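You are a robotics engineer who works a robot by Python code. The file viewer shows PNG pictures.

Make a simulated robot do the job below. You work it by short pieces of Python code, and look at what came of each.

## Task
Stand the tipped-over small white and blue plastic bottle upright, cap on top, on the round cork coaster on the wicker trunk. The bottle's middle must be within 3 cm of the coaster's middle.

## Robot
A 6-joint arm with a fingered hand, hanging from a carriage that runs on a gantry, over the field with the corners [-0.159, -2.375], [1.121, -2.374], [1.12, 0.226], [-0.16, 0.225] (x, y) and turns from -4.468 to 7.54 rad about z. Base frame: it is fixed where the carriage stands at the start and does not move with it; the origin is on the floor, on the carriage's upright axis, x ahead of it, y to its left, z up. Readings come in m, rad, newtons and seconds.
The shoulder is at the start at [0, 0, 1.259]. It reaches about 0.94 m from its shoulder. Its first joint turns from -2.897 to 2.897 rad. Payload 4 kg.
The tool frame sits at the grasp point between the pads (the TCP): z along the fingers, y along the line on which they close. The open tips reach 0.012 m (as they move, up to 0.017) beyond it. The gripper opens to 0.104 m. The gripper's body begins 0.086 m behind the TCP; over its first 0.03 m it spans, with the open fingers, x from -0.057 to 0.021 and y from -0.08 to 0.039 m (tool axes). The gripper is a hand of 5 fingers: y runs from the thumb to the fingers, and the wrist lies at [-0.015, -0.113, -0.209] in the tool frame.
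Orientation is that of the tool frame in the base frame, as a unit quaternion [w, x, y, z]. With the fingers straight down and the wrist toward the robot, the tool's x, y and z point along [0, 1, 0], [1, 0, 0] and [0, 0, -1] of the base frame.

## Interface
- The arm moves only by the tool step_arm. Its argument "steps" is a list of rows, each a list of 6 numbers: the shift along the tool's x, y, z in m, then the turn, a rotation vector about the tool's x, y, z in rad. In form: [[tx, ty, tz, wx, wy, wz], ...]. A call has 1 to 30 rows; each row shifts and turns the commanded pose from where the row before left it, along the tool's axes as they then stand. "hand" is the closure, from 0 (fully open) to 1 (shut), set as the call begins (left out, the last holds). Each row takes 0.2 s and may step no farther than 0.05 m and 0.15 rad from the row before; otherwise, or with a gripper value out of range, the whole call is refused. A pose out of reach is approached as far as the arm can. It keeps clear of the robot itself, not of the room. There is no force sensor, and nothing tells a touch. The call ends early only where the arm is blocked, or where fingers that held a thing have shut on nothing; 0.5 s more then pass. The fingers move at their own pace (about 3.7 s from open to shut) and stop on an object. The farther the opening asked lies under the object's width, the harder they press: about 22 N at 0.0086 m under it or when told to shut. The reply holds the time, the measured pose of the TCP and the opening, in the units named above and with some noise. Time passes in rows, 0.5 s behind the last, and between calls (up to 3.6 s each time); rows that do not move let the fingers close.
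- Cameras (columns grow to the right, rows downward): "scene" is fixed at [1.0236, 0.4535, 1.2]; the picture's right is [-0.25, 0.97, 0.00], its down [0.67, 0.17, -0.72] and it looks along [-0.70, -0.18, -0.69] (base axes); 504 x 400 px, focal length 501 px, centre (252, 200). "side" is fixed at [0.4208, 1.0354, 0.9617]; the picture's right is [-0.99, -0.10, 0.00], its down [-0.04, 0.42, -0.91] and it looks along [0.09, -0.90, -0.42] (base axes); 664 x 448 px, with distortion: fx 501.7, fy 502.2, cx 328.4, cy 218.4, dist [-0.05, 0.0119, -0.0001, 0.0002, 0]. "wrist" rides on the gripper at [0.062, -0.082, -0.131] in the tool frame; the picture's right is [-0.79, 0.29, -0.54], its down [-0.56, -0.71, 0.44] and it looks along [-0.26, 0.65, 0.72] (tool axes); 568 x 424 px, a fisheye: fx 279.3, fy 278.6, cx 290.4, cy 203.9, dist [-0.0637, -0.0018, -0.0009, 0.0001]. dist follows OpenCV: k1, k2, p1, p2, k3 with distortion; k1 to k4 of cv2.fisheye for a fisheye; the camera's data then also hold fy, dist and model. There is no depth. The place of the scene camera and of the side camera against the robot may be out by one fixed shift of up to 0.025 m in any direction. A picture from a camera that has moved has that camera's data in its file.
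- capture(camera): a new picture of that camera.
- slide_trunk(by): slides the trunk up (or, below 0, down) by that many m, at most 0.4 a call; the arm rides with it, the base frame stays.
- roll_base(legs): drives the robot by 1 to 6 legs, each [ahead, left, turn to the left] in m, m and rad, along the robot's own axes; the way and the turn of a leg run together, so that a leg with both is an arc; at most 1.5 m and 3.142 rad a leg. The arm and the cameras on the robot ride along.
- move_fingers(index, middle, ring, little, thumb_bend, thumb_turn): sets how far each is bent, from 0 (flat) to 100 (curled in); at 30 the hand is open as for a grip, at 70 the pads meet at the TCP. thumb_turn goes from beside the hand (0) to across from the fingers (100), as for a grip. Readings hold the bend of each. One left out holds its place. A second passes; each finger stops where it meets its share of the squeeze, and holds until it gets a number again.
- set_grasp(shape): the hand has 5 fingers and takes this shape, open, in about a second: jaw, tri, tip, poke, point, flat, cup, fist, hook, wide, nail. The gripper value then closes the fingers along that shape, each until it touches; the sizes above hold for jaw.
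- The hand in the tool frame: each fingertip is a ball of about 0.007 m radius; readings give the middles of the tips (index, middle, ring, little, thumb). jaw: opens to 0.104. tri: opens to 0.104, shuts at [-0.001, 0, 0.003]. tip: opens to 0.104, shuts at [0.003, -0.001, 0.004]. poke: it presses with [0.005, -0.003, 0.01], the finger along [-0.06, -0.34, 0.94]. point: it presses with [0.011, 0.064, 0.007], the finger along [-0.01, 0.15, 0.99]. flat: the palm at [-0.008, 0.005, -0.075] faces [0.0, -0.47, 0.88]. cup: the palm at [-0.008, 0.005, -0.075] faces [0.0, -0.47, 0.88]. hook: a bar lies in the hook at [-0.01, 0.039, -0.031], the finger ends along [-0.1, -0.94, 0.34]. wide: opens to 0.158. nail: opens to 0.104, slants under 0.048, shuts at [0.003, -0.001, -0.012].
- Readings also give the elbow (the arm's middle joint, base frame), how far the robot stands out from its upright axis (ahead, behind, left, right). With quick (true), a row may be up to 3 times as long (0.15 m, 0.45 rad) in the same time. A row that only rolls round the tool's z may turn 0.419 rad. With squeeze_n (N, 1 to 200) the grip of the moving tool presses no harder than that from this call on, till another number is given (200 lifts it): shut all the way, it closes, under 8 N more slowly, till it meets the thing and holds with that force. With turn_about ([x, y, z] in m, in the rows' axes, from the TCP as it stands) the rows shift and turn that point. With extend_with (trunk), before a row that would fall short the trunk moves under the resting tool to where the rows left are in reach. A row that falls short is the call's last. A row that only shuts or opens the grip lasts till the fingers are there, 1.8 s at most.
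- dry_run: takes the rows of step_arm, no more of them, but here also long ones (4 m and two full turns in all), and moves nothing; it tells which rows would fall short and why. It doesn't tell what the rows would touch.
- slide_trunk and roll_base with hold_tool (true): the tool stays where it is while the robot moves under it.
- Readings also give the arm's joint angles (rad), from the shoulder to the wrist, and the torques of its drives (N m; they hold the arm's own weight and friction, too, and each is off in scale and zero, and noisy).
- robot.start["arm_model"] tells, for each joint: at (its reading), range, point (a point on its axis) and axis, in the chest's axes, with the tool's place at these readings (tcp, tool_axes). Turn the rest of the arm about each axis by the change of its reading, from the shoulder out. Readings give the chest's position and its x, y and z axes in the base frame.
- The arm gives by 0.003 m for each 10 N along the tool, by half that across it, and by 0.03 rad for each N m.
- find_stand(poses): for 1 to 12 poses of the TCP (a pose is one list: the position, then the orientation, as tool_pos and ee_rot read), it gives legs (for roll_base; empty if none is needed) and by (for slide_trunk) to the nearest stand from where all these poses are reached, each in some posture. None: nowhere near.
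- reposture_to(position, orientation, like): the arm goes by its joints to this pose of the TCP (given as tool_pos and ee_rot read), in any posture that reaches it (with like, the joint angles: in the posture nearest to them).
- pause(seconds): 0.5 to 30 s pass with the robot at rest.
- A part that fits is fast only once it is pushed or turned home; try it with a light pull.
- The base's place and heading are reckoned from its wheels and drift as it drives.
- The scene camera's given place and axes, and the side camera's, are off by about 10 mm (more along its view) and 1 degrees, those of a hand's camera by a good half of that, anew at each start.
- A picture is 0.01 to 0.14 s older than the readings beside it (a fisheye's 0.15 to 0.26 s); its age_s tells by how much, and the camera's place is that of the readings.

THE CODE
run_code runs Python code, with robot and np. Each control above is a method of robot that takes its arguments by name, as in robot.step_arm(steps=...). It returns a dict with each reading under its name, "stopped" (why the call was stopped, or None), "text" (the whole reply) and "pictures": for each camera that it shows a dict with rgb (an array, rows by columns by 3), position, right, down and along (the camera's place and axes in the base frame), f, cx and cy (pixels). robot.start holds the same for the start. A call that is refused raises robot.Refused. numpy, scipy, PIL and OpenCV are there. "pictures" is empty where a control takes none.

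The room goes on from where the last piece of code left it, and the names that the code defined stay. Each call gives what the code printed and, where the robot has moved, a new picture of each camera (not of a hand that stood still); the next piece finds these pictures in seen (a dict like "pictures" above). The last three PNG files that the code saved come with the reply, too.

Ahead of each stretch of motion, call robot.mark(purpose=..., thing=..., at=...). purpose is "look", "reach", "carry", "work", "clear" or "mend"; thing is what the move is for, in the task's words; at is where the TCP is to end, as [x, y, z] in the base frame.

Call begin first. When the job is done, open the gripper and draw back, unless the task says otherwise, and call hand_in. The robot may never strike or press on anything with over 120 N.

Request:
begin()

```text
The code runs in /workdir/runs/start0.
time: 0.0
tool_pos: [0.4581, 0.0723, 0.7812]
ee_rot: [0.001, 0.708, 0.707, 0.001]
grip_width: 0.1037
shape: jaw
bend: [30.0, 30.0, 30.0, 30.0, 30.0, 98.0]
fingertips: [[0.0111, 0.0577, 0.0025], [-0.0107, 0.0593, 0.004], [-0.0313, 0.0588, 0.0], [-0.0549, 0.0551, -0.018], [-0.001, -0.0593, 0.0024]]
joint angles: [-0.365, 0.101, 0.0, 1.965, 1.084, -1.326, -0.773]
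joint torques: [-0.17, 12.45, 0.38, 6.92, -0.62, 0.75, 0.04]
elbow: [0.0717, 0.0311, 0.8872]
trunk travel left (down, up): [-0.21, 0.388]
robot x, y, heading: [-0.0028, 0.0038, -0.001]
stands out: [0.533, 0.094, 0.17, 0.094]
chest position: [0.0004, -0.001, 1.2586]
chest axes: [[1.0, 0.0, 0.0], [0.0, 1.0, 0.0], [0.0, 0.0, 1.0]]
at 0 s; pictures: scene, wrist, side
```

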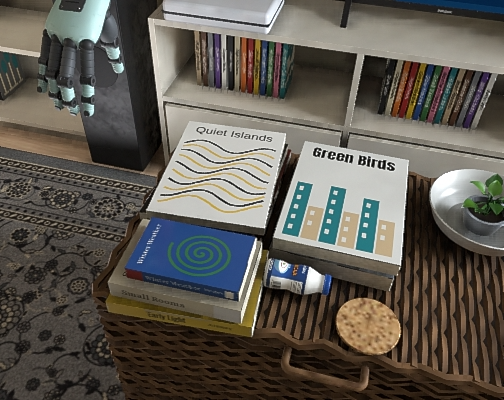

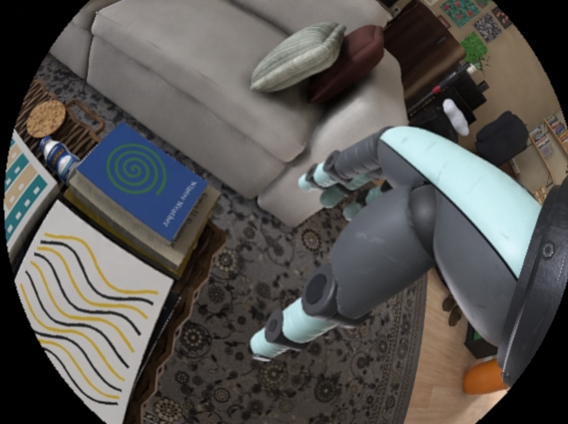

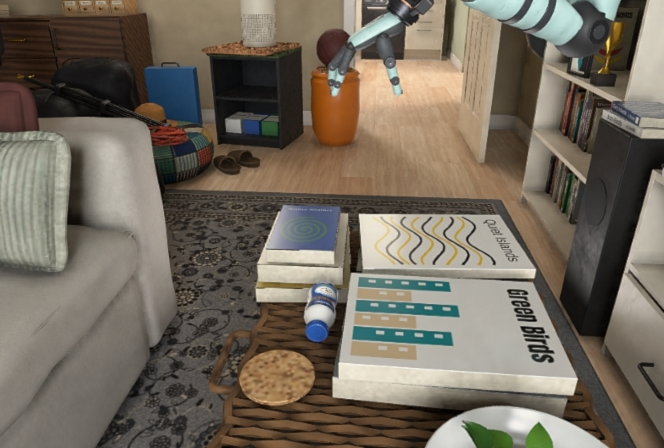

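```python
from PIL import Image
import cv2, json
s=robot.start
for k,v in s.items():
    if k not in('pictures','text'): print(k,v)
for c,p in s['pictures'].items():
    print(c,{k:v for k,v in p.items() if k!='rgb'})
def crop(p,box,sc,name):
    im=Image.fromarray(p['rgb'] if isinstance(p,dict) else p).crop(box)
    im=im.resize((int(im.width*sc),int(im.height*sc)),Image.BICUBIC); im.save(name)
P=s['pictures']
crop(P['scene'],(230,220,420,370),6,'a.png')
crop(P['side'],(220,250,400,420),6,'b.png')
crop(P['wrist'],(0,80,130,210),7,'c.png')
```

```text
stopped None
time 0.0
tool_pos [0.4581, 0.0723, 0.7812]
ee_rot [0.001, 0.708, 0.707, 0.001]
grip_width 0.1037
shape jaw
bend [30.0, 30.0, 30.0, 30.0, 30.0, 98.0]
fingertips [[0.0111, 0.0577, 0.0025], [-0.0107, 0.0593, 0.004], [-0.0313, 0.0588, 0.0], [-0.0549, 0.0551, -0.018], [-0.001, -0.0593, 0.0024]]
joint angles [-0.365, 0.101, 0.0, 1.965, 1.084, -1.326, -0.773]
joint torques [-0.17, 12.45, 0.38, 6.92, -0.62, 0.75, 0.04]
elbow [0.0717, 0.0311, 0.8872]
trunk travel left (down, up) [-0.21, 0.388]
robot x, y, heading [-0.0028, 0.0038, -0.001]
stands out [0.533, 0.094, 0.17, 0.094]
chest position [0.0004, -0.001, 1.2586]
chest axes [[1.0, 0.0, 0.0], [0.0, 1.0, 0.0], [0.0, 0.0, 1.0]]
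arm_model {'at': [-0.36512, 0.1014, 0.0, 1.96559, 1.08298, -1.32558, -0.77388], 'range': [[-2.86234, 2.86234], [-1.15192, 2.16421], [0.0, 0.0], [0.03491, 2.56563], [-1.46608, 1.46608], [-2.00713, 2.00713], [-3.00197, 3.00197]], 'point': [[0.0, 0.0, 0.1028], [0.0, 0.0, 0.0], [0.0107, 0.0041, -0.1122], [0.0704, 0.0269, -0.3701], [0.2891, 0.1105, -0.286], [0.3439, 0.0575, -0.2686], [0.386, 0.0575, -0.3245]], 'axis': [[0.0, 0.0, -1.0], [0.357, -0.9341, 0.0], [0.0, 0.0, 0.0], [0.357, -0.9341, 0.0], [0.4448, 0.17, -0.8794], [-0.5583, -0.7151, -0.4206], [0.6015, 0.0003, -0.7989]], 'slides': [False, False, False, False, False, False, False], 'tcp': [0.4573, 0.0726, -0.4779], 'tool_axes': [[-0.0001, 1.0, 0.0004], [1.0, 0.0001, -0.0004], [-0.0004, 0.0004, -1.0]]}
scene {'position': array([1.0236, 0.4535, 1.2   ]), 'right': array([-0.2488,  0.9686,  0.    ]), 'down': array([ 0.6696,  0.172 , -0.7226]), 'along': array([-0.6999, -0.1798, -0.6913]), 'f': 500.9, 'cx': 252.0, 'cy': 200.0, 'age_s': 0.119}
wrist {'position': array([0.3746, 0.1334, 0.9127]), 'right': array([ 0.2895, -0.789 ,  0.5419]), 'down': array([-0.7067, -0.558 , -0.435 ]), 'along': array([ 0.6456, -0.257 , -0.7192]), 'f': 279.3, 'cx': 290.4, 'cy': 203.9, 'fy': 278.6, 'dist': array([-0.0637, -0.0018, -0.0009,  0.0001]), 'model': 'fisheye', 'age_s': 0.239}
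side {'position': array([0.4208, 1.0354, 0.9617]), 'right': array([-0.9948, -0.1018,  0.    ]), 'down': array([-0.0425,  0.4154, -0.9086]), 'along': array([ 0.0925, -0.9039, -0.4176]), 'f': 501.7, 'cx': 328.4, 'cy': 218.4, 'fy': 502.2, 'dist': array([-0.05  ,  0.0119, -0.0001,  0.0002,  0.    ]), 'model': 'radial', 'age_s': 0.107}
at 0 s; pictures: a.png, b.png, c.png
```

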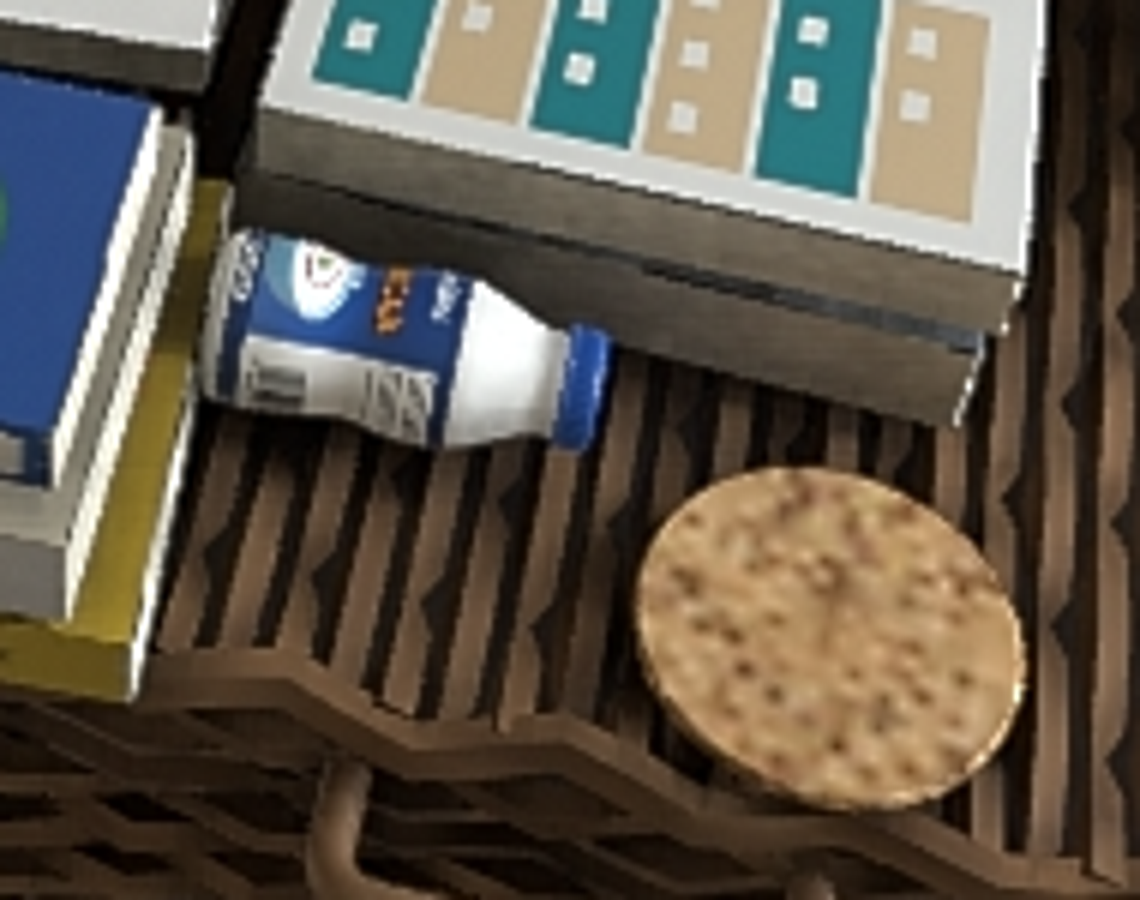

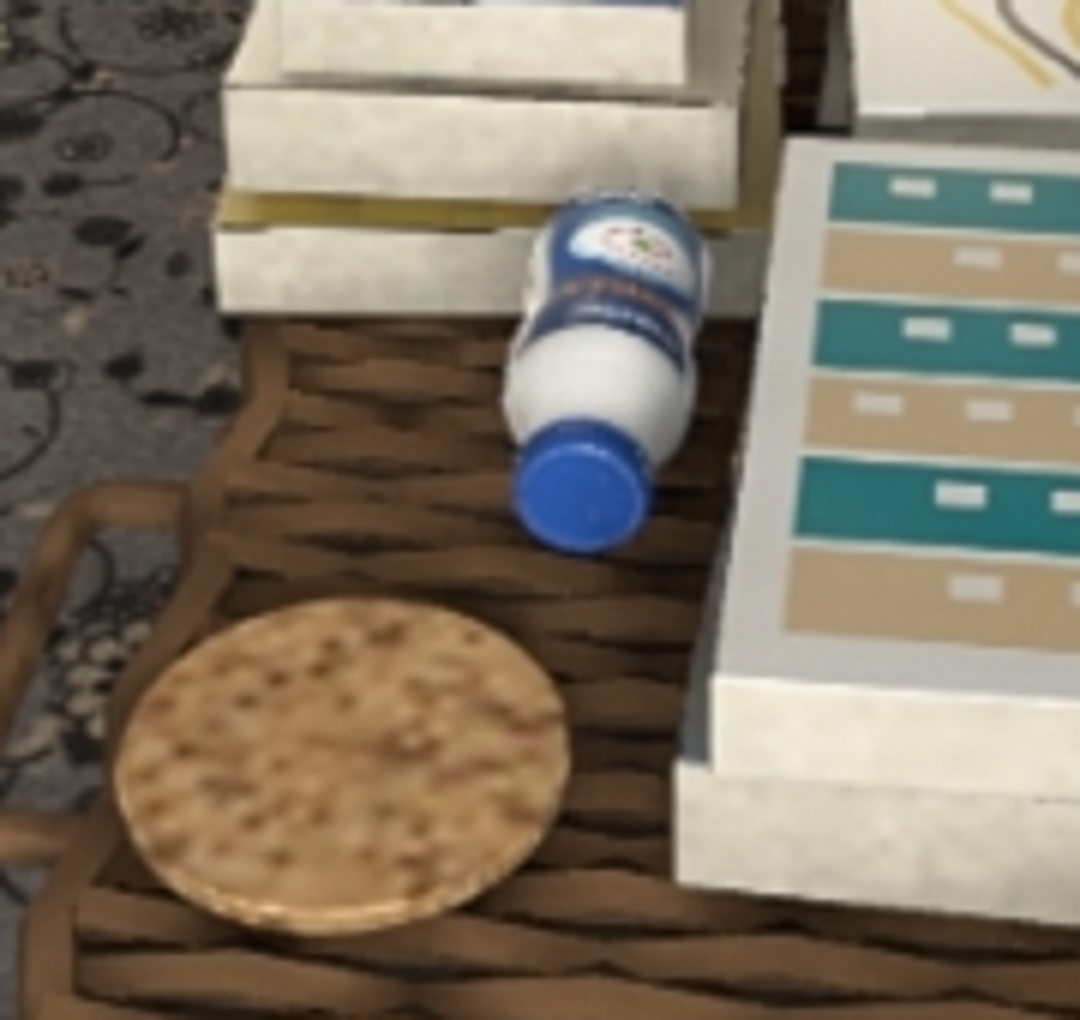

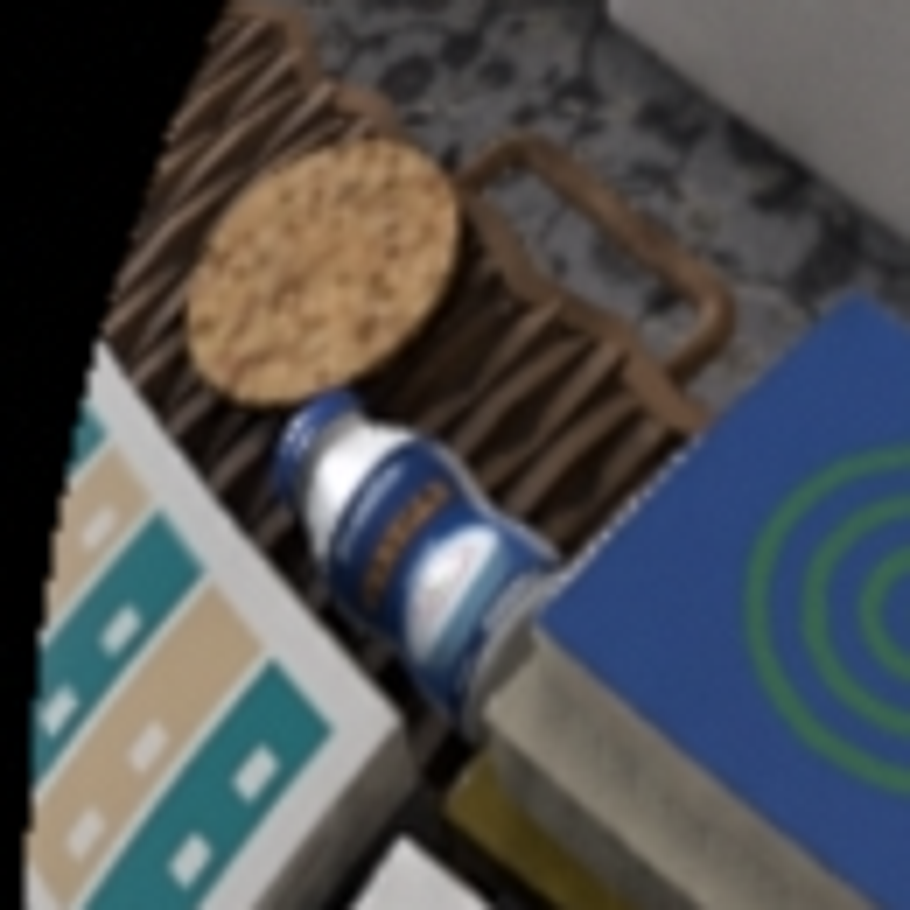

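```python
def avg(cam,n=8):
    ims=[];p=None
    for i in range(n):
        r=robot.capture(camera=cam); p=r['pictures'][cam]; ims.append(p['rgb'].astype(float))
    p=dict(p); p['rgb']=np.clip(np.mean(ims,0),0,255).astype(np.uint8); return p,r
A={}
for c in ['scene','side','wrist']:
    A[c],r=avg(c,6)
print(r['text'])
from PIL import ImageDraw
def gcrop(p,box,sc,name,step=10,pts=None):
    im=Image.fromarray(p['rgb']).crop(box)
    im=im.resize((int(im.width*sc),int(im.height*sc)),Image.BICUBIC)
    d=ImageDraw.Draw(im)
    if pts is not None:
        for q in pts:
            x=(q[0]+.5-box[0])*sc;y=(q[1]+.5-box[1])*sc
            d.ellipse([x-2,y-2,x+2,y+2],fill=(255,0,0))
    im.save(name)
gcrop(A['scene'],(90,100,430,370),4,'a.png')
gcrop(A['side'],(220,190,600,440),4,'b.png')
gcrop(A['wrist'],(0,80,240,424),4,'c.png')
```

```text
taken
at 0 s; pictures: a.png, b.png, c.png
```

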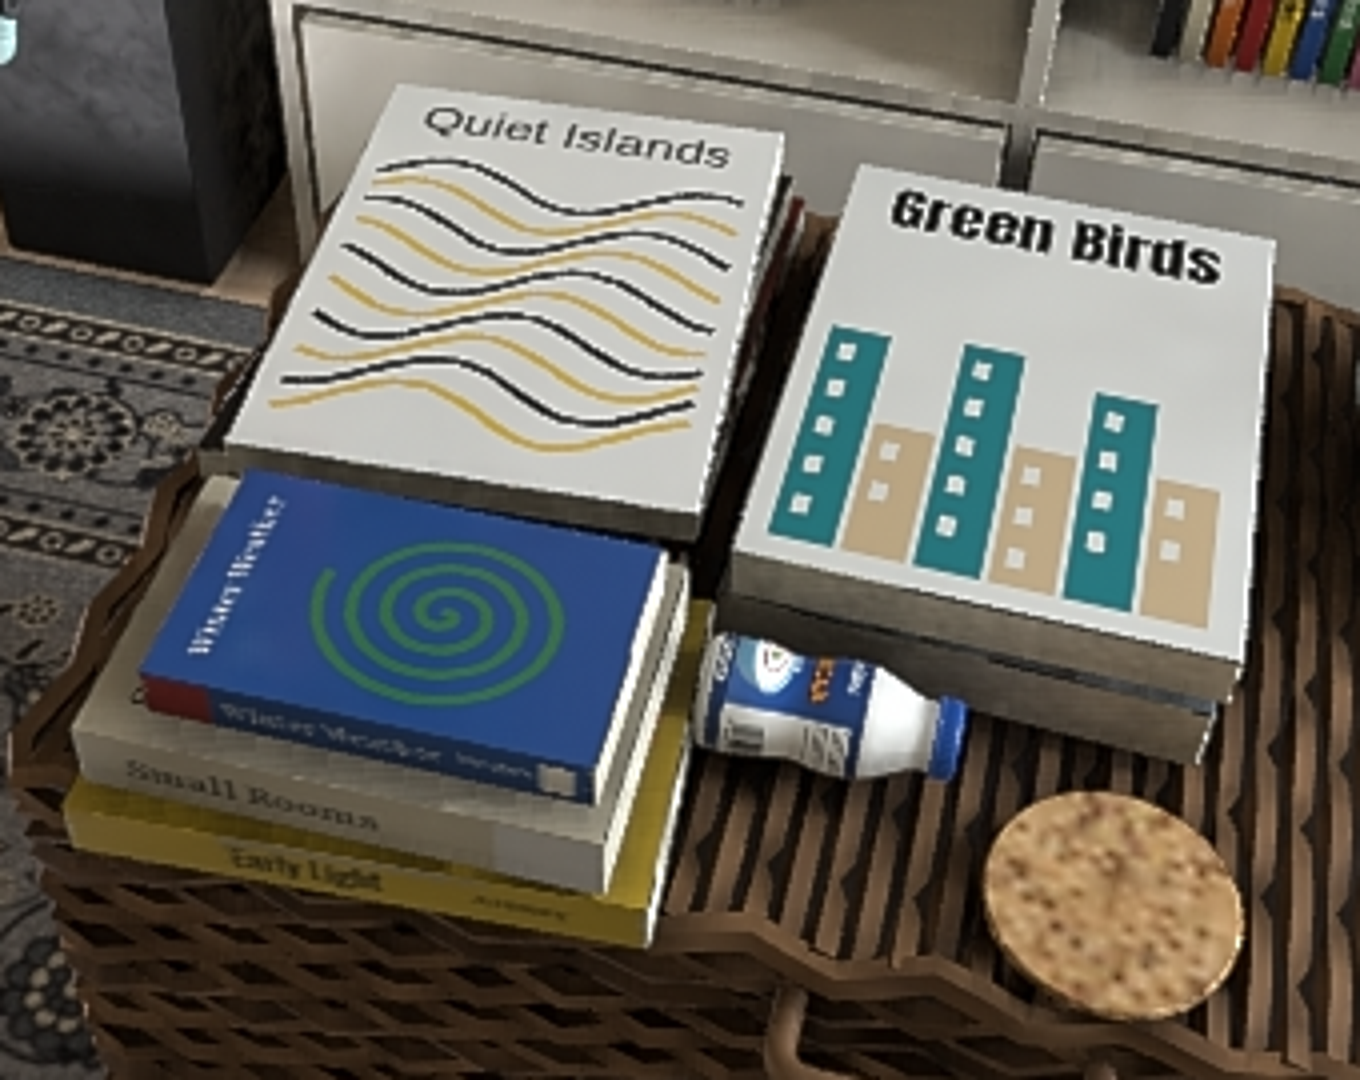

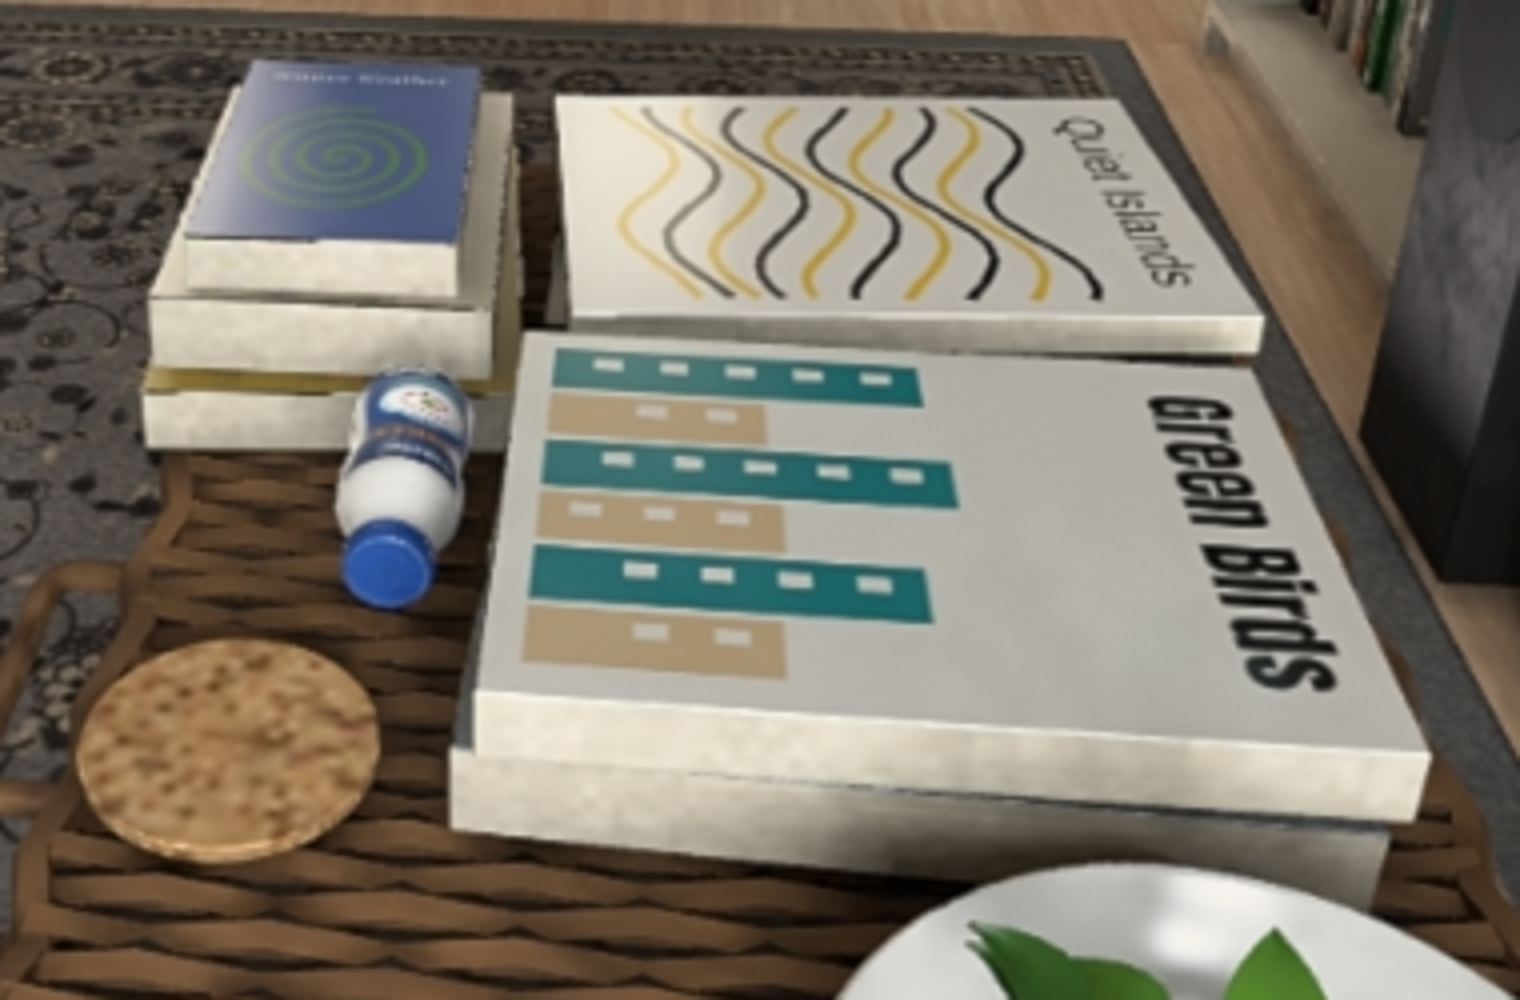

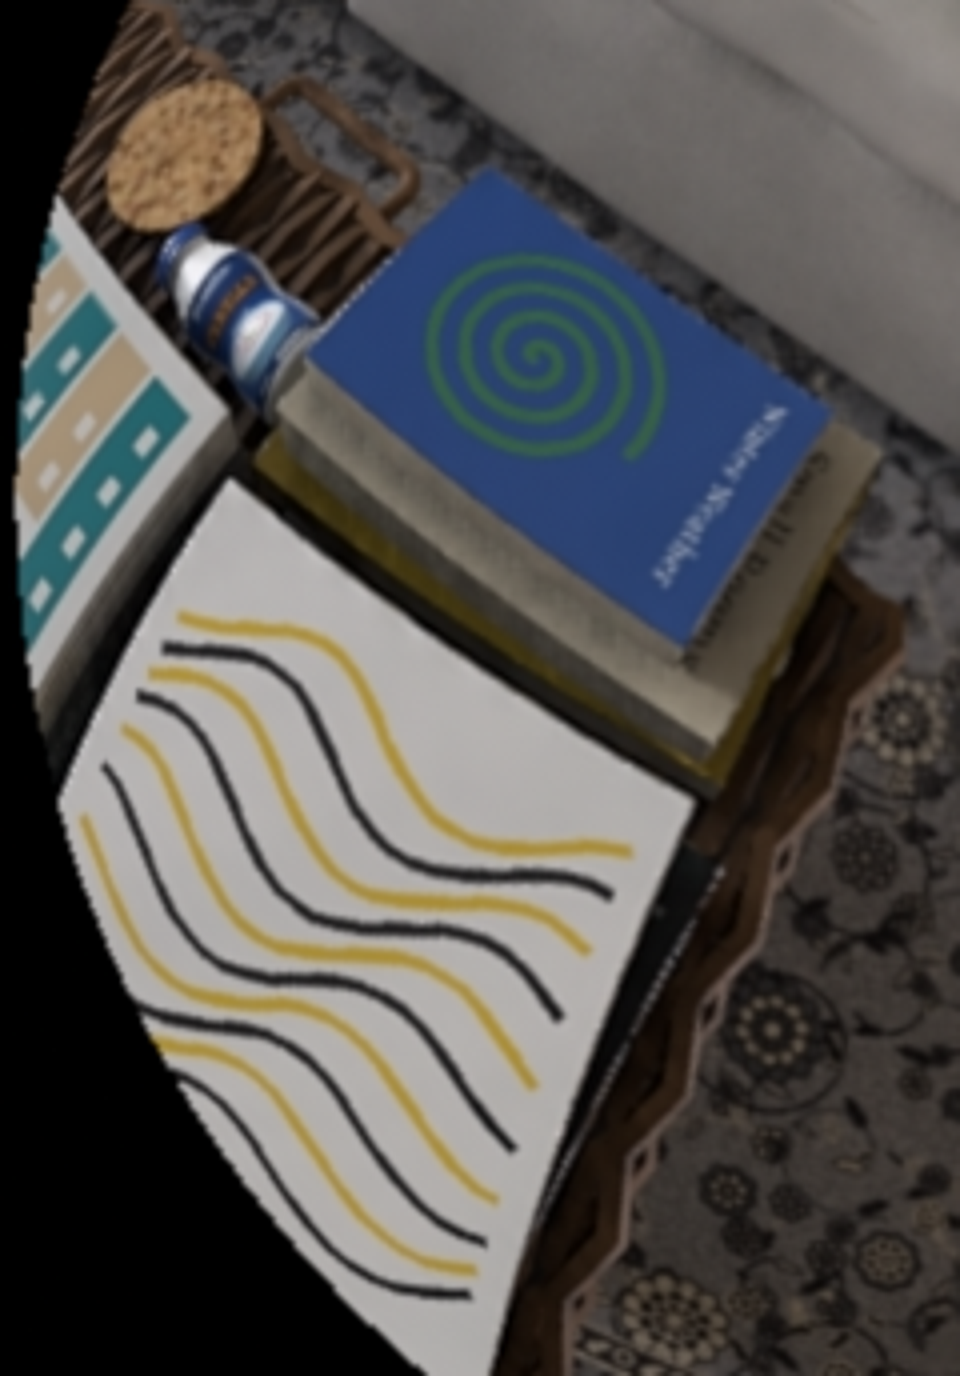

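```python
from scipy.spatial.transform import Rotation as Rot
from scipy.optimize import least_squares
def q2R(q): return Rot.from_quat([q[1],q[2],q[3],q[0]]).as_matrix()
def R2q(R):
    q=Rot.from_matrix(R).as_quat(); return [q[3],q[0],q[1],q[2]]
def camR(p):
    R=np.array([p['right'],p['down'],p['along']]).T
    u,s_,v=np.linalg.svd(R); return u@v
def proj(p,X,corr=None):
    X=np.atleast_2d(X); R=camR(p); pos=np.array(p['position'])
    if corr is not None:
        pos=pos+R@corr[:3]; R=R@Rot.from_rotvec(corr[3:6]).as_matrix()
    c=(X-pos)@R
    fx=p['f'];fy=p.get('fy',fx);m=p.get('model')
    if m=='fisheye':
        r=np.hypot(c[:,0],c[:,1]); th=np.arctan2(r,c[:,2]);k=p['dist']
        td=th*(1+k[0]*th**2+k[1]*th**4+k[2]*th**6+k[3]*th**8)
        x=c[:,0]/r*td;y=c[:,1]/r*td
    else:
        x=c[:,0]/c[:,2];y=c[:,1]/c[:,2]
        if m=='radial':
            k1,k2,p1,p2,k3=p['dist'];r2=x*x+y*y;g=1+k1*r2+k2*r2**2+k3*r2**3
            x,y=x*g+2*p1*x*y+p2*(r2+2*x*x),y*g+p1*(r2+2*y*y)+2*p2*x*y
    return np.c_[fx*x+p['cx'],fy*y+p['cy']]
R0=q2R(s['ee_rot']);T0=np.array(s['tool_pos'])
tips0=np.array(s['fingertips'])@R0.T+T0
for c in A: print(c,proj(A[c],tips0))
gcrop(A['scene'],(20,0,140,130),8,'a.png',pts=proj(A['scene'],tips0))
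gcrop(A['side'],(310,0,450,110),8,'b.png',pts=proj(A['side'],tips0))
gcrop(A['wrist'],(230,130,450,380),4,'c.png',pts=proj(A['wrist'],tips0))
```

```text
scene [[ 88.88116783 130.21312335]
 [ 74.72992704 129.45932189]
 [ 61.23425927 124.8505269 ]
 [ 44.34949754 110.49666016]
 [117.13764477  87.17337395]]
side [[329.67207001  94.81027232]
 [329.98396967  93.41368442]
 [331.29710459  89.39073632]
 [334.35010664  78.16232937]
 [391.83701657  95.02633217]]
wrist [[301.35852827 184.97575284]
 [323.41782397 201.32423228]
 [346.6028089  214.59833066]
 [383.5352342  225.34636319]
 [258.25274197 349.41778489]]
at 0 s; pictures: a.png, b.png, c.png
```

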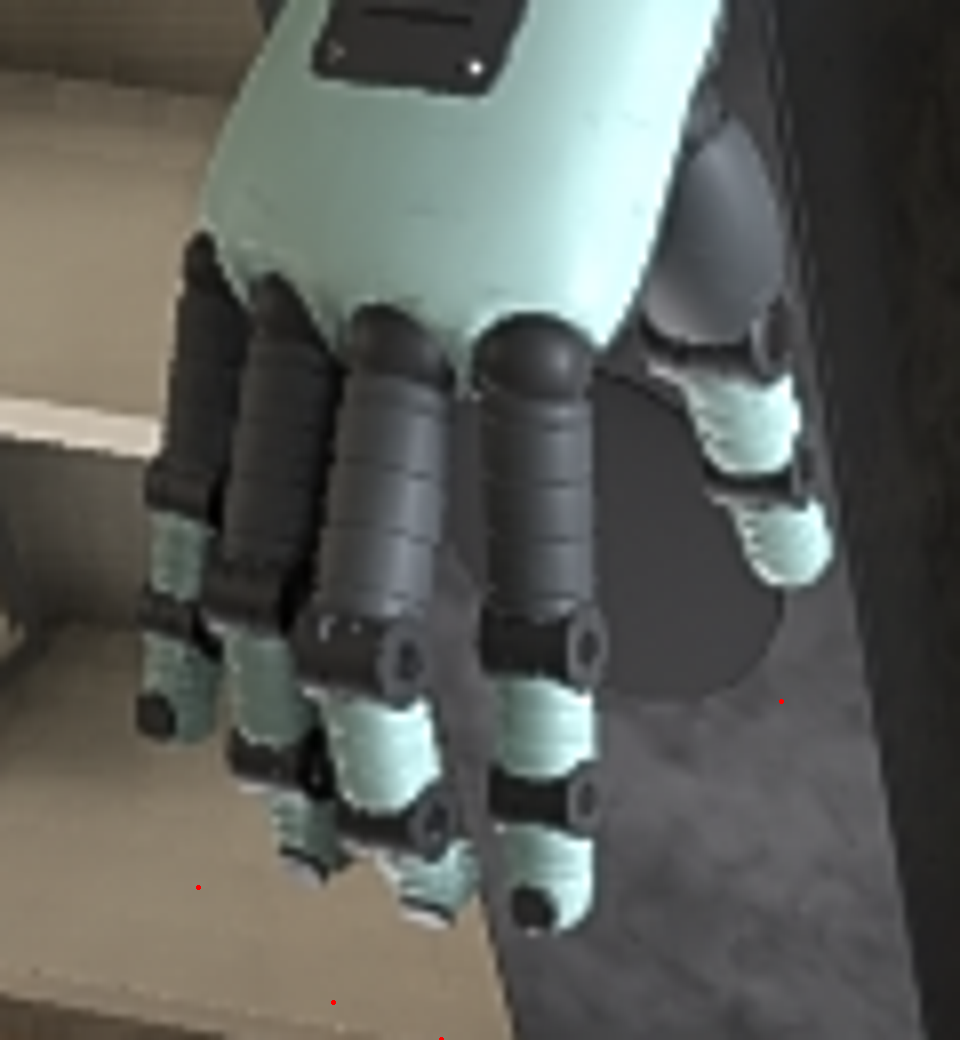

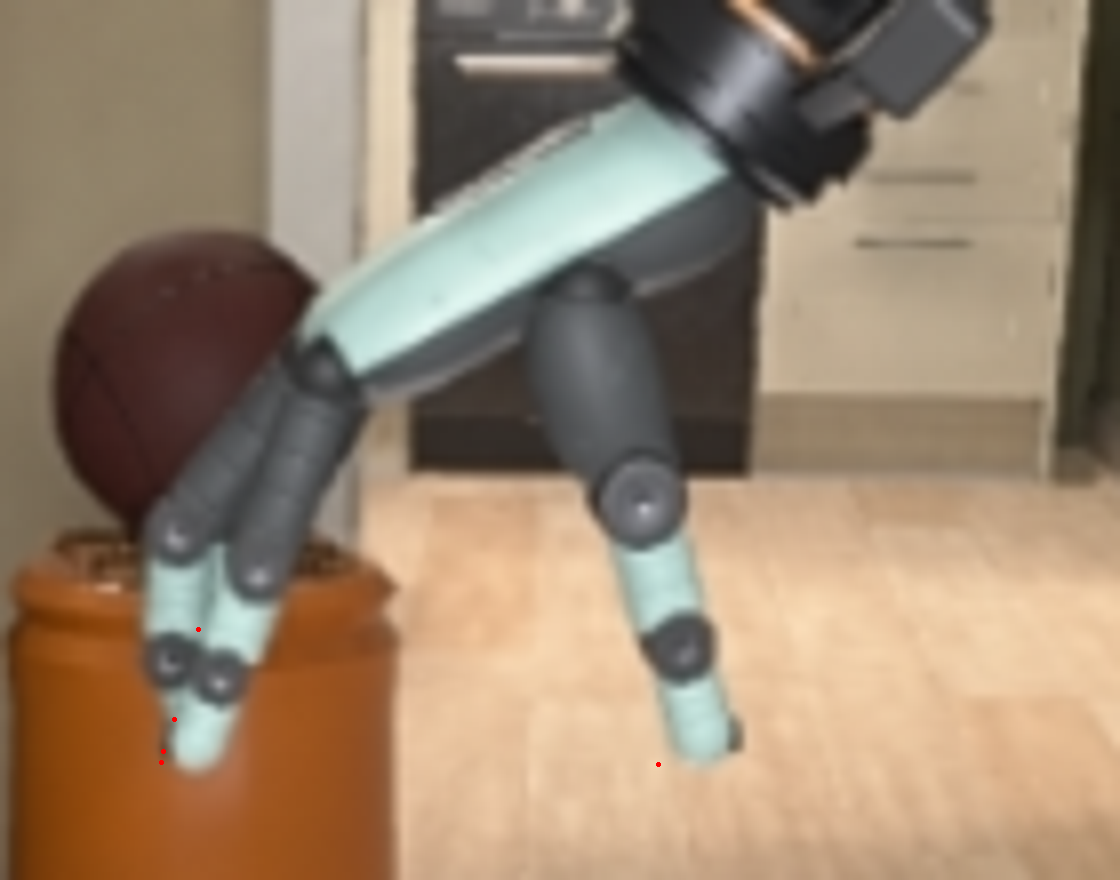

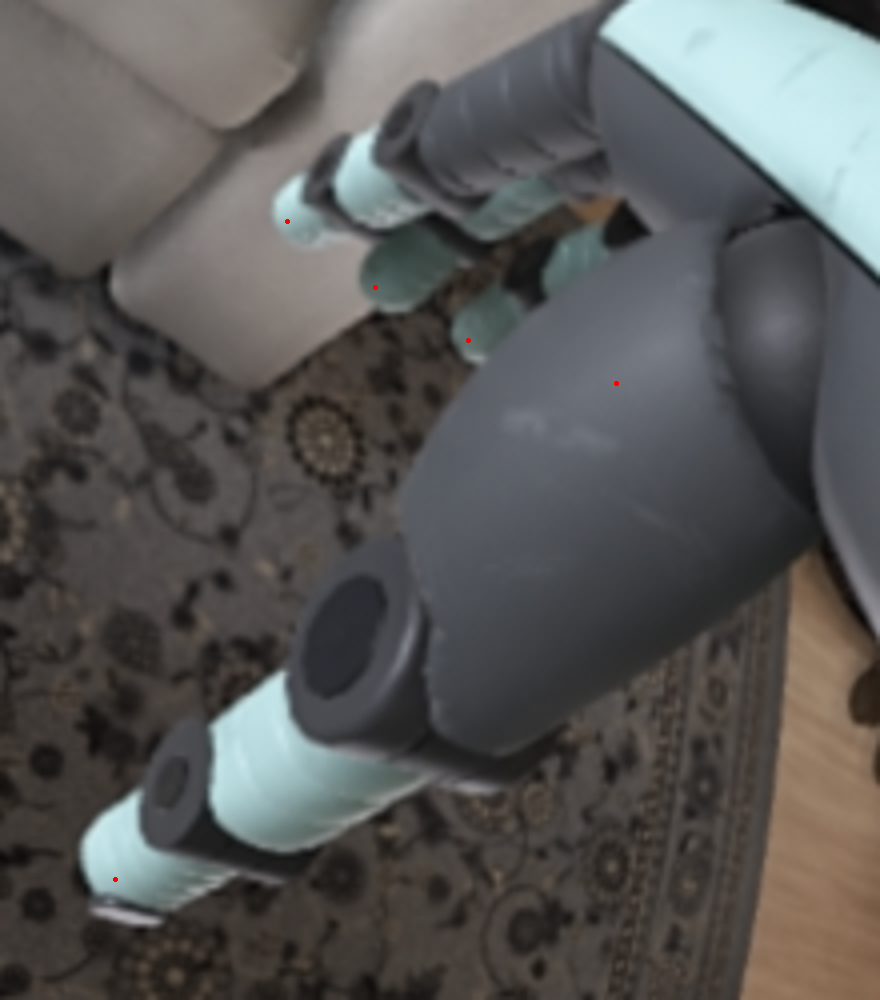

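```python
def px(b,sc): return lambda x,y: np.array([b[0]+x/sc-.5,b[1]+y/sc-.5])
a=px((90,100),4);b=px((220,190),4);w=px((0,80),4)
obs={
'B1':dict(scene=a(664,548),side=b(457,241),wrist=w(308,354)),
'B2':dict(scene=a(593,770),side=b(185,236),wrist=w(490,166)),
'B3':dict(scene=a(140,672),side=b(252,60),wrist=w(833,410)),
'B4':dict(scene=a(245,469),side=b(480,66),wrist=w(682,648)),
'Q1':dict(scene=a(697,514),side=b(571,317),wrist=w(230,478)),
'Q2':dict(scene=a(225,441),side=b(556,97),wrist=w(696,800)),
'Q3':dict(scene=a(397,85),side=b(1118,100)),
'Q4':dict(scene=a(783,133),side=b(1263,317)),
'G1':dict(scene=a(733,549),side=b(525,332),wrist=w(229,411)),
'G2':dict(scene=a(1241,663),side=b(476,689)),
'G3':dict(scene=a(1275,241),side=b(1428,752)),
'G4':dict(scene=a(862,165),side=b(1252,369)),
'w1':dict(scene=a(799,503),side=b(608,365),wrist=w(147,440)),
'w2':dict(scene=a(812,464),side=b(674,369),wrist=w(109,493)),
'w3':dict(scene=a(823,425),side=b(740,372),wrist=w(73,543)),
'w4':dict(scene=a(835,387),side=b(808,376),wrist=w(40,596)),
'w5':dict(scene=a(946,525),side=b(618,459),wrist=w(70,360)),
'w6':dict(scene=a(1170,551),side=b(651,632)),
'w7':dict(scene=a(1114,422),side=b(874,584)),
'C':dict(scene=a(1114,901),side=b(229,742),wrist=w(185,155)),
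'Ytop':dict(scene=a(650,908),side=b(143,391)),
'Ybot':dict(scene=a(648,947),side=b(146,448)),
'Stop':dict(scene=a(605,840),side=b(149,296)),
'Gbot':dict(scene=a(1198,764),side=b(451,829)),
'Gmid':dict(scene=a(1213,712),side=b(451,747)),
}
a2=px((20,0),8);b2=px((310,0),8);w2=px((230,130),4)
known=[('scene',tips0[0],a2(548,893)),('scene',tips0[4],a2(790,545)),('scene',tips0[3],a2(180,708)),('scene',tips0[1],a2(432,885)),
('side',tips0[0],b2(198,745)),('side',tips0[4],b2(702,738)),
('wrist',tips0[0],w2(300,212)),('wrist',tips0[4],w2(127,865))]
V=dict(A)
def kind(c): return 'wrist' if c.startswith('wrist') else c
def BA():
    names=list(obs)
    def unpack(x): return {'scene':x[0:6],'side':x[6:12],'wrist':x[12:18]},x[18:21],x[21:].reshape(-1,3)
    def res(x):
        C,sh,X=unpack(x);r=[]
        for n,Xi in zip(names,X):
            for c,u in obs[n].items(): r+=list((proj(V[c],Xi,C[kind(c)])[0]-u)/0.5)
        for c,Xi,u in known: r+=list((proj(V[c],Xi,C[kind(c)])[0]-u)/(2.5 if kind(c)=='wrist' else 0.8))
        for c in('scene','side'):
            r+=list((camR(V[c])@C[c][:3]-sh)/0.009)+list(C[c][3:]/0.015)
        r+=list(sh/0.014)+list(C['wrist'][:3]/0.004)+list(C['wrist'][3:]/0.009)
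        D=dict(zip(names,X))
        for grp in(['B1','B2','B3','B4'],['Q1','Q2','Q3','Q4'],['G1','G2','G3','G4','w1','w2','w3','w4','w5','w6','w7']):
            z=np.array([D[g][2] for g in grp]); r+=list((z-z.mean())/0.001)
        return np.array(r)
    x0=np.r_[np.zeros(21),np.tile([.45,.35,.5],len(names))]
    o=least_squares(res,x0,loss='soft_l1'); C,sh,X=unpack(o.x)
    cov=np.linalg.inv(o.jac.T@o.jac); sd=np.sqrt(np.diag(cov))[21:].reshape(-1,3)
    print('rms',np.sqrt(np.mean(o.fun**2)),'max',np.abs(o.fun).max()); 
    for c in C: print(c,C[c].round(4))
    for n,Xi,e in zip(names,X,sd): print(n,Xi.round(4),e.round(4))
    return C,dict(zip(names,X))
np.set_printoptions(suppress=True,linewidth=150)
C,D=BA()
```

```text
rms 0.5044891228106435 max 2.2616763811148277
scene [-0.0154  0.0174  0.0241 -0.0017  0.0143 -0.0205]
side [-0.0103 -0.0031  0.0131 -0.0046 -0.0008  0.0084]
wrist [-0.0005  0.0019 -0.0015 -0.0015 -0.0105 -0.0094]
B1 [0.4973 0.3201 0.5747] [0.0021 0.0027 0.0023]
B2 [0.6076 0.3232 0.5743] [0.0023 0.0029 0.0023]
B3 [0.6115 0.1482 0.5749] [0.0017 0.0017 0.0023]
B4 [0.5013 0.1444 0.5744] [0.0013 0.0016 0.0022]
Q1 [0.4504 0.3252 0.5465] [0.0021 0.0027 0.0025]
Q2 [0.4663 0.1157 0.5474] [0.0013 0.0015 0.0024]
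Q3 [0.1887 0.0955 0.5466] [0.0031 0.0029 0.0026]
Q4 [0.1733 0.3039 0.5467] [0.0035 0.0033 0.0026]
G1 [0.4679 0.3441 0.5491] [0.0022 0.0028 0.0025]
G2 [0.4705 0.5526 0.5491] [0.0035 0.0045 0.0027]
G3 [0.1936 0.557  0.549 ] [0.0045 0.0048 0.0028]
G4 [0.19   0.3487 0.5489] [0.0036 0.0034 0.0027]
w1 [0.4349 0.366  0.5494] [0.0024 0.003  0.0026]
w2 [0.4094 0.3661 0.5489] [0.0024 0.003  0.0026]
w3 [0.3844 0.3663 0.549 ] [0.0025 0.003  0.0026]
w4 [0.3588 0.3667 0.5489] [0.0026 0.003  0.0026]
w5 [0.43   0.4281 0.5493] [0.0028 0.0035 0.0026]
w6 [0.418  0.5211 0.549 ] [0.0034 0.0043 0.0027]
w7 [0.3463 0.4913 0.5491] [0.0034 0.004  0.0027]
C [0.5554 0.5198 0.4914] [0.0033 0.0045 0.0032]
Ytop [0.6223 0.3496 0.5163] [0.0025 0.0032 0.0029]
Ybot [0.6227 0.3497 0.489 ] [0.0026 0.0032 0.0031]
Stop [0.621  0.3316 0.5509] [0.0025 0.003  0.0026]
Gbot [0.4783 0.549  0.4891] [0.0035 0.0045 0.0033]
Gmid [0.478  0.5481 0.5224] [0.0035 0.0045 0.0031]
at 0 s; pictures: none, as the robot has not moved
```

```python
gcrop(A['scene'],(255,248,340,305),16,'a.png')
gcrop(A['side'],(290,272,360,350),14,'b.png')
gcrop(A['wrist'],(30,125,90,195),14,'c.png')
```

```text
at 0 s; pictures: a.png, b.png, c.png
```

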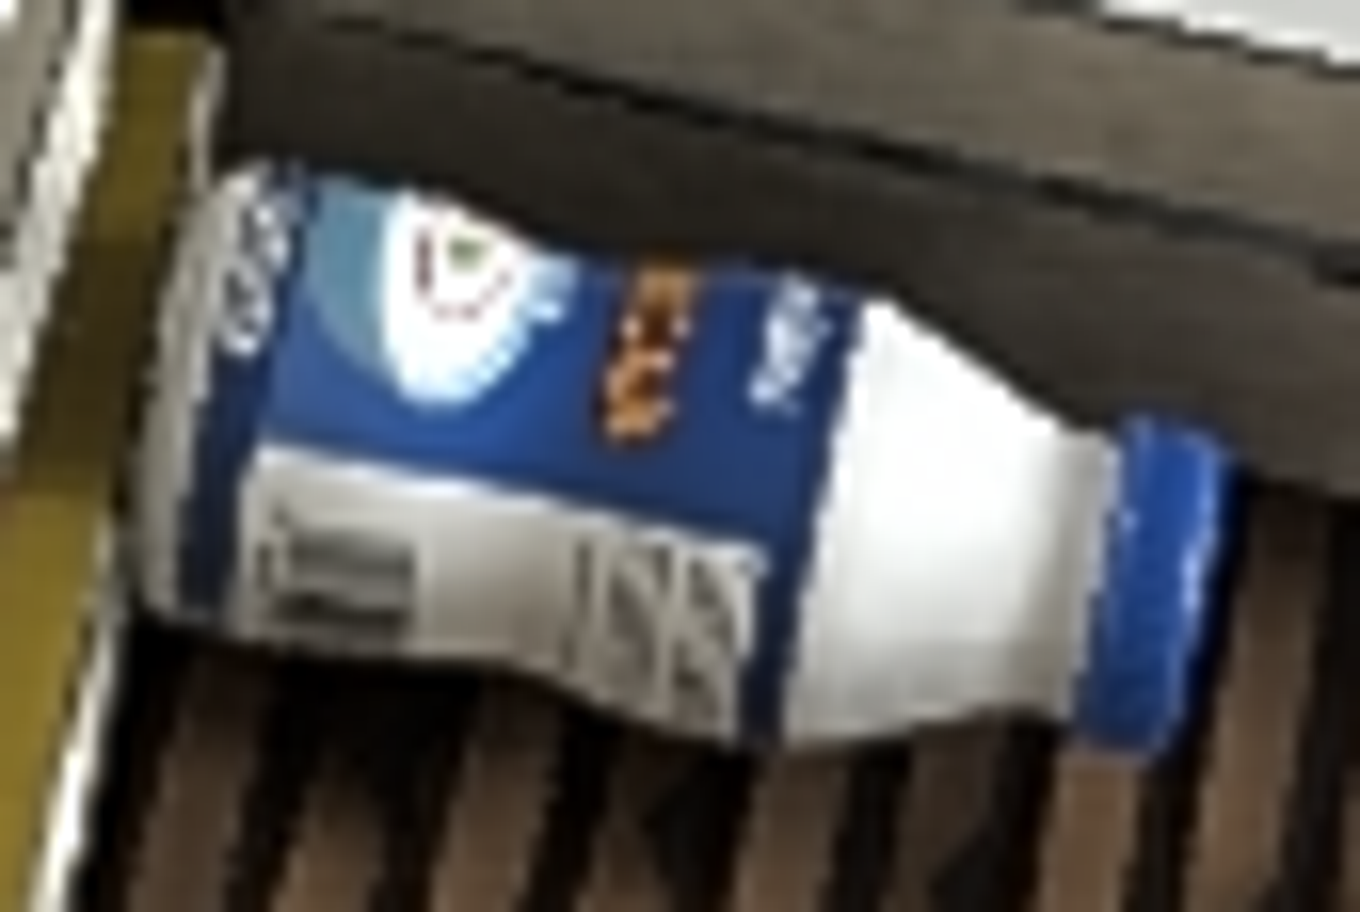

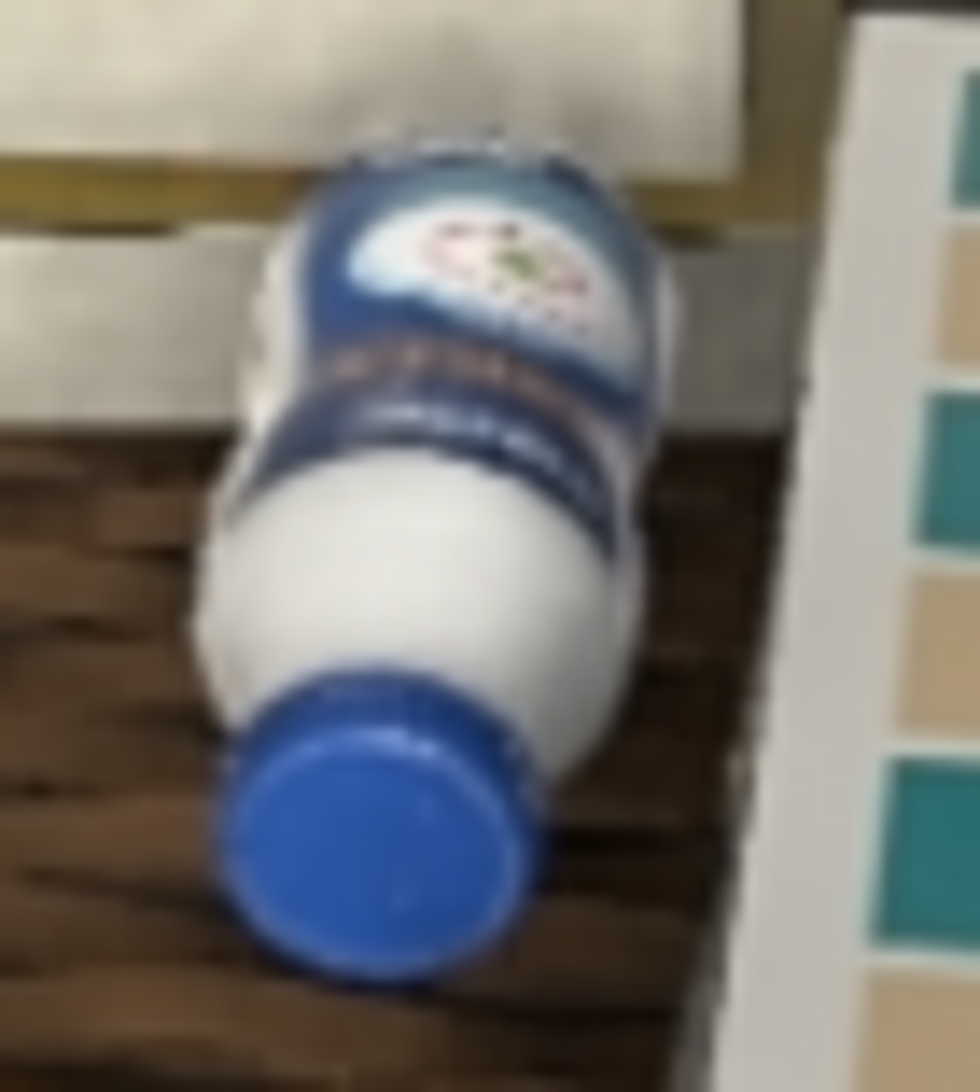

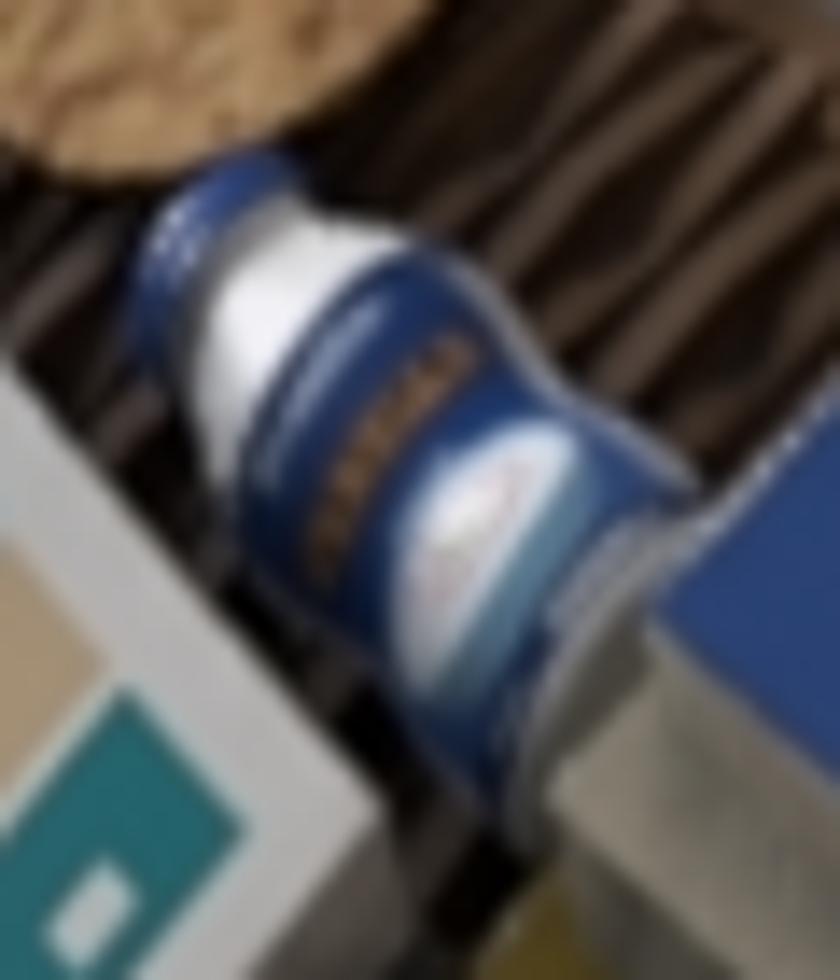

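```python
def ray(c,u,p=None):
    p=p or V[c]; corr=C[kind(c)]
    R=camR(p); pos=np.array(p['position'])+R@corr[:3]; R=R@Rot.from_rotvec(corr[3:6]).as_matrix()
    K=np.array([[p['f'],0,p['cx']],[0,p.get('fy',p['f']),p['cy']],[0,0,1.]]); uu=np.array(u,float).reshape(1,1,2)
    m=p.get('model')
    if m=='fisheye': n=cv2.fisheye.undistortPoints(uu,K,np.array(p['dist']))
    else: n=cv2.undistortPoints(uu,K,np.array(p.get('dist',np.zeros(5))))
    d=R@np.r_[n.ravel(),1]; return pos,d/np.linalg.norm(d)
def onz(c,u,z,p=None):
    o,d=ray(c,u,p); return o+d*(z-o[2])/d[2]
def tri(rs):
    M=sum(np.eye(3)-np.outer(d,d) for o,d in rs); v=sum((np.eye(3)-np.outer(d,d))@o for o,d in rs)
    X=np.linalg.solve(M,v); return X,[round(float(np.linalg.norm(np.cross(X-o,d))),4) for o,d in rs]
a3=px((255,248),16);b3=px((290,272),14);w3=px((30,125),14)
print('cap',tri([ray('scene',a3(1212,605)),ray('side',b3(378,858))]))
print('logo',tri([ray('scene',a3(465,250)),ray('side',b3(518,265)),ray('wrist',w3(465,540))]))
# silhouette pairs
sil={'cap':[('scene',a3(1170,418)),('scene',a3(1115,755)),('side',b3(213,820)),('side',b3(545,840)),('wrist',w3(298,170)),('wrist',w3(135,345))],
'sh':[('scene',a3(820,272)),('scene',a3(735,750)),('side',b3(195,610)),('side',b3(645,600)),('wrist',w3(470,262)),('wrist',w3(250,580))],
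'base':[('scene',a3(320,163)),('scene',a3(235,640)),('side',b3(250,330)),('side',b3(680,330)),('wrist',w3(690,475)),('wrist',w3(470,800))]}
for k,l in sil.items():
    rs=[ray(c,u) for c,u in l]
    f=lambda x:[np.linalg.norm(np.cross(x[:3]-o,d))-x[3] for o,d in rs]+list(0.5*(x[:3]-tri(rs)[0]))
    o=least_squares(f,np.r_[tri(rs)[0],.02]); print(k,o.x.round(4),o.fun.round(4))
prof=[((235,175),(140,600)),((320,163),(235,640)),((450,190),(365,660)),((580,250),(505,665)),((700,258),(620,715)),((820,272),(735,750)),((900,305),(825,750)),((1000,380),(940,728)),((1080,430),(1035,715)),((1130,415),(1075,748)),((1235,450),(1175,750))]
for u,v in prof:
    m=(a3(*u)+a3(*v))/2; X=onz('scene',m,0.511); o,d=ray('scene',a3(*u)); print(X.round(4),np.linalg.norm(np.cross(X-o,d)).round(4))
for u in [(77,752),(381,740),(245,639),(215,848)]: print('coaster',onz('side',b(*u),0.493))
for u in [(985,880),(1243,915),(1090,791),(1135,1012)]: print('coaster',onz('scene',a(*u),0.493))
# lower book under green birds
a1=px((230,220),6)
for u in [(975,350),(800,305),(640,265),(400,195),(245,165)]: print('low book top edge',onz('scene',a1(*u),0.5224))
for u in [(955,425),(800,395),(640,360)]: print('low book bottom edge',onz('scene',a1(*u),0.4885))
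for u in [(230,180),(195,400),(135,648)]: print('yellow',onz('scene',a1(*u),0.5163))
for u in [(188,125),(68,540)]: print('small rooms',onz('scene',a1(*u),0.551))
```

```text
cap (array([0.51042514, 0.45170307, 0.51118198]), [0.0008, 0.0008])
logo (array([0.50341806, 0.37138845, 0.53134593]), [0.0001, 0.0002, 0.0002])
cap [0.5109 0.4456 0.5116 0.0169] [ 0.0001  0.0006 -0.0003  0.0006 -0.0002 -0.0007 -0.0001 -0.0006 -0.0008]
sh [0.511  0.4081 0.5113 0.0243] [-0.0002  0.0008 -0.0007  0.0002 -0.     -0.0001 -0.     -0.0002 -0.0011]
base [0.5116 0.3565 0.5118 0.0244] [ 0.0001  0.0009 -0.0001  0.0003 -0.0007 -0.0004 -0.0001 -0.0004 -0.0014]
[0.5124 0.3454 0.511 ] 0.0224
[0.5117 0.3548 0.511 ] 0.0249
[0.511  0.3685 0.511 ] 0.0245
[0.5113 0.3828 0.511 ] 0.0216
[0.5117 0.3951 0.511 ] 0.0237
[0.5115 0.4074 0.511 ] 0.0247
[0.5112 0.4161 0.511 ] 0.0229
[0.5115 0.4273 0.511 ] 0.0179
[0.5114 0.4363 0.511 ] 0.0146
[0.5113 0.4409 0.511 ] 0.017
[0.5107 0.4513 0.511 ] 0.0154
coaster [0.60387799 0.53057509 0.493     ]
coaster [0.50479228 0.5154405  0.493     ]
coaster [0.55908301 0.46914372 0.493     ]
coaster [0.55020419 0.56790092 0.493     ]
coaster [0.5607165  0.47034741 0.493     ]
coaster [0.54943565 0.56968168 0.493     ]
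coaster [0.50703483 0.50623322 0.493     ]
coaster [0.60264481 0.53233439 0.493     ]
low book top edge [0.47791927 0.5467236  0.5224    ]
low book top edge [0.47535175 0.49931793 0.5224    ]
low book top edge [0.47335396 0.45503409 0.5224    ]
low book top edge [0.46666805 0.38611585 0.5224    ]
low book top edge [0.46777997 0.34146629 0.5224    ]
low book bottom edge [0.47751299 0.54850767 0.4885    ]
low book bottom edge [0.47890174 0.50566882 0.4885    ]
low book bottom edge [0.47894441 0.46059478 0.4885    ]
yellow [0.46922633 0.3377175  0.5163    ]
yellow [0.54664621 0.34644322 0.5163    ]
yellow [0.6240332  0.35008603 0.5163    ]
small rooms [0.48242223 0.32730332 0.551     ]
small rooms [0.62057312 0.33150114 0.551     ]
at 0 s; pictures: none, as the robot has not moved
```

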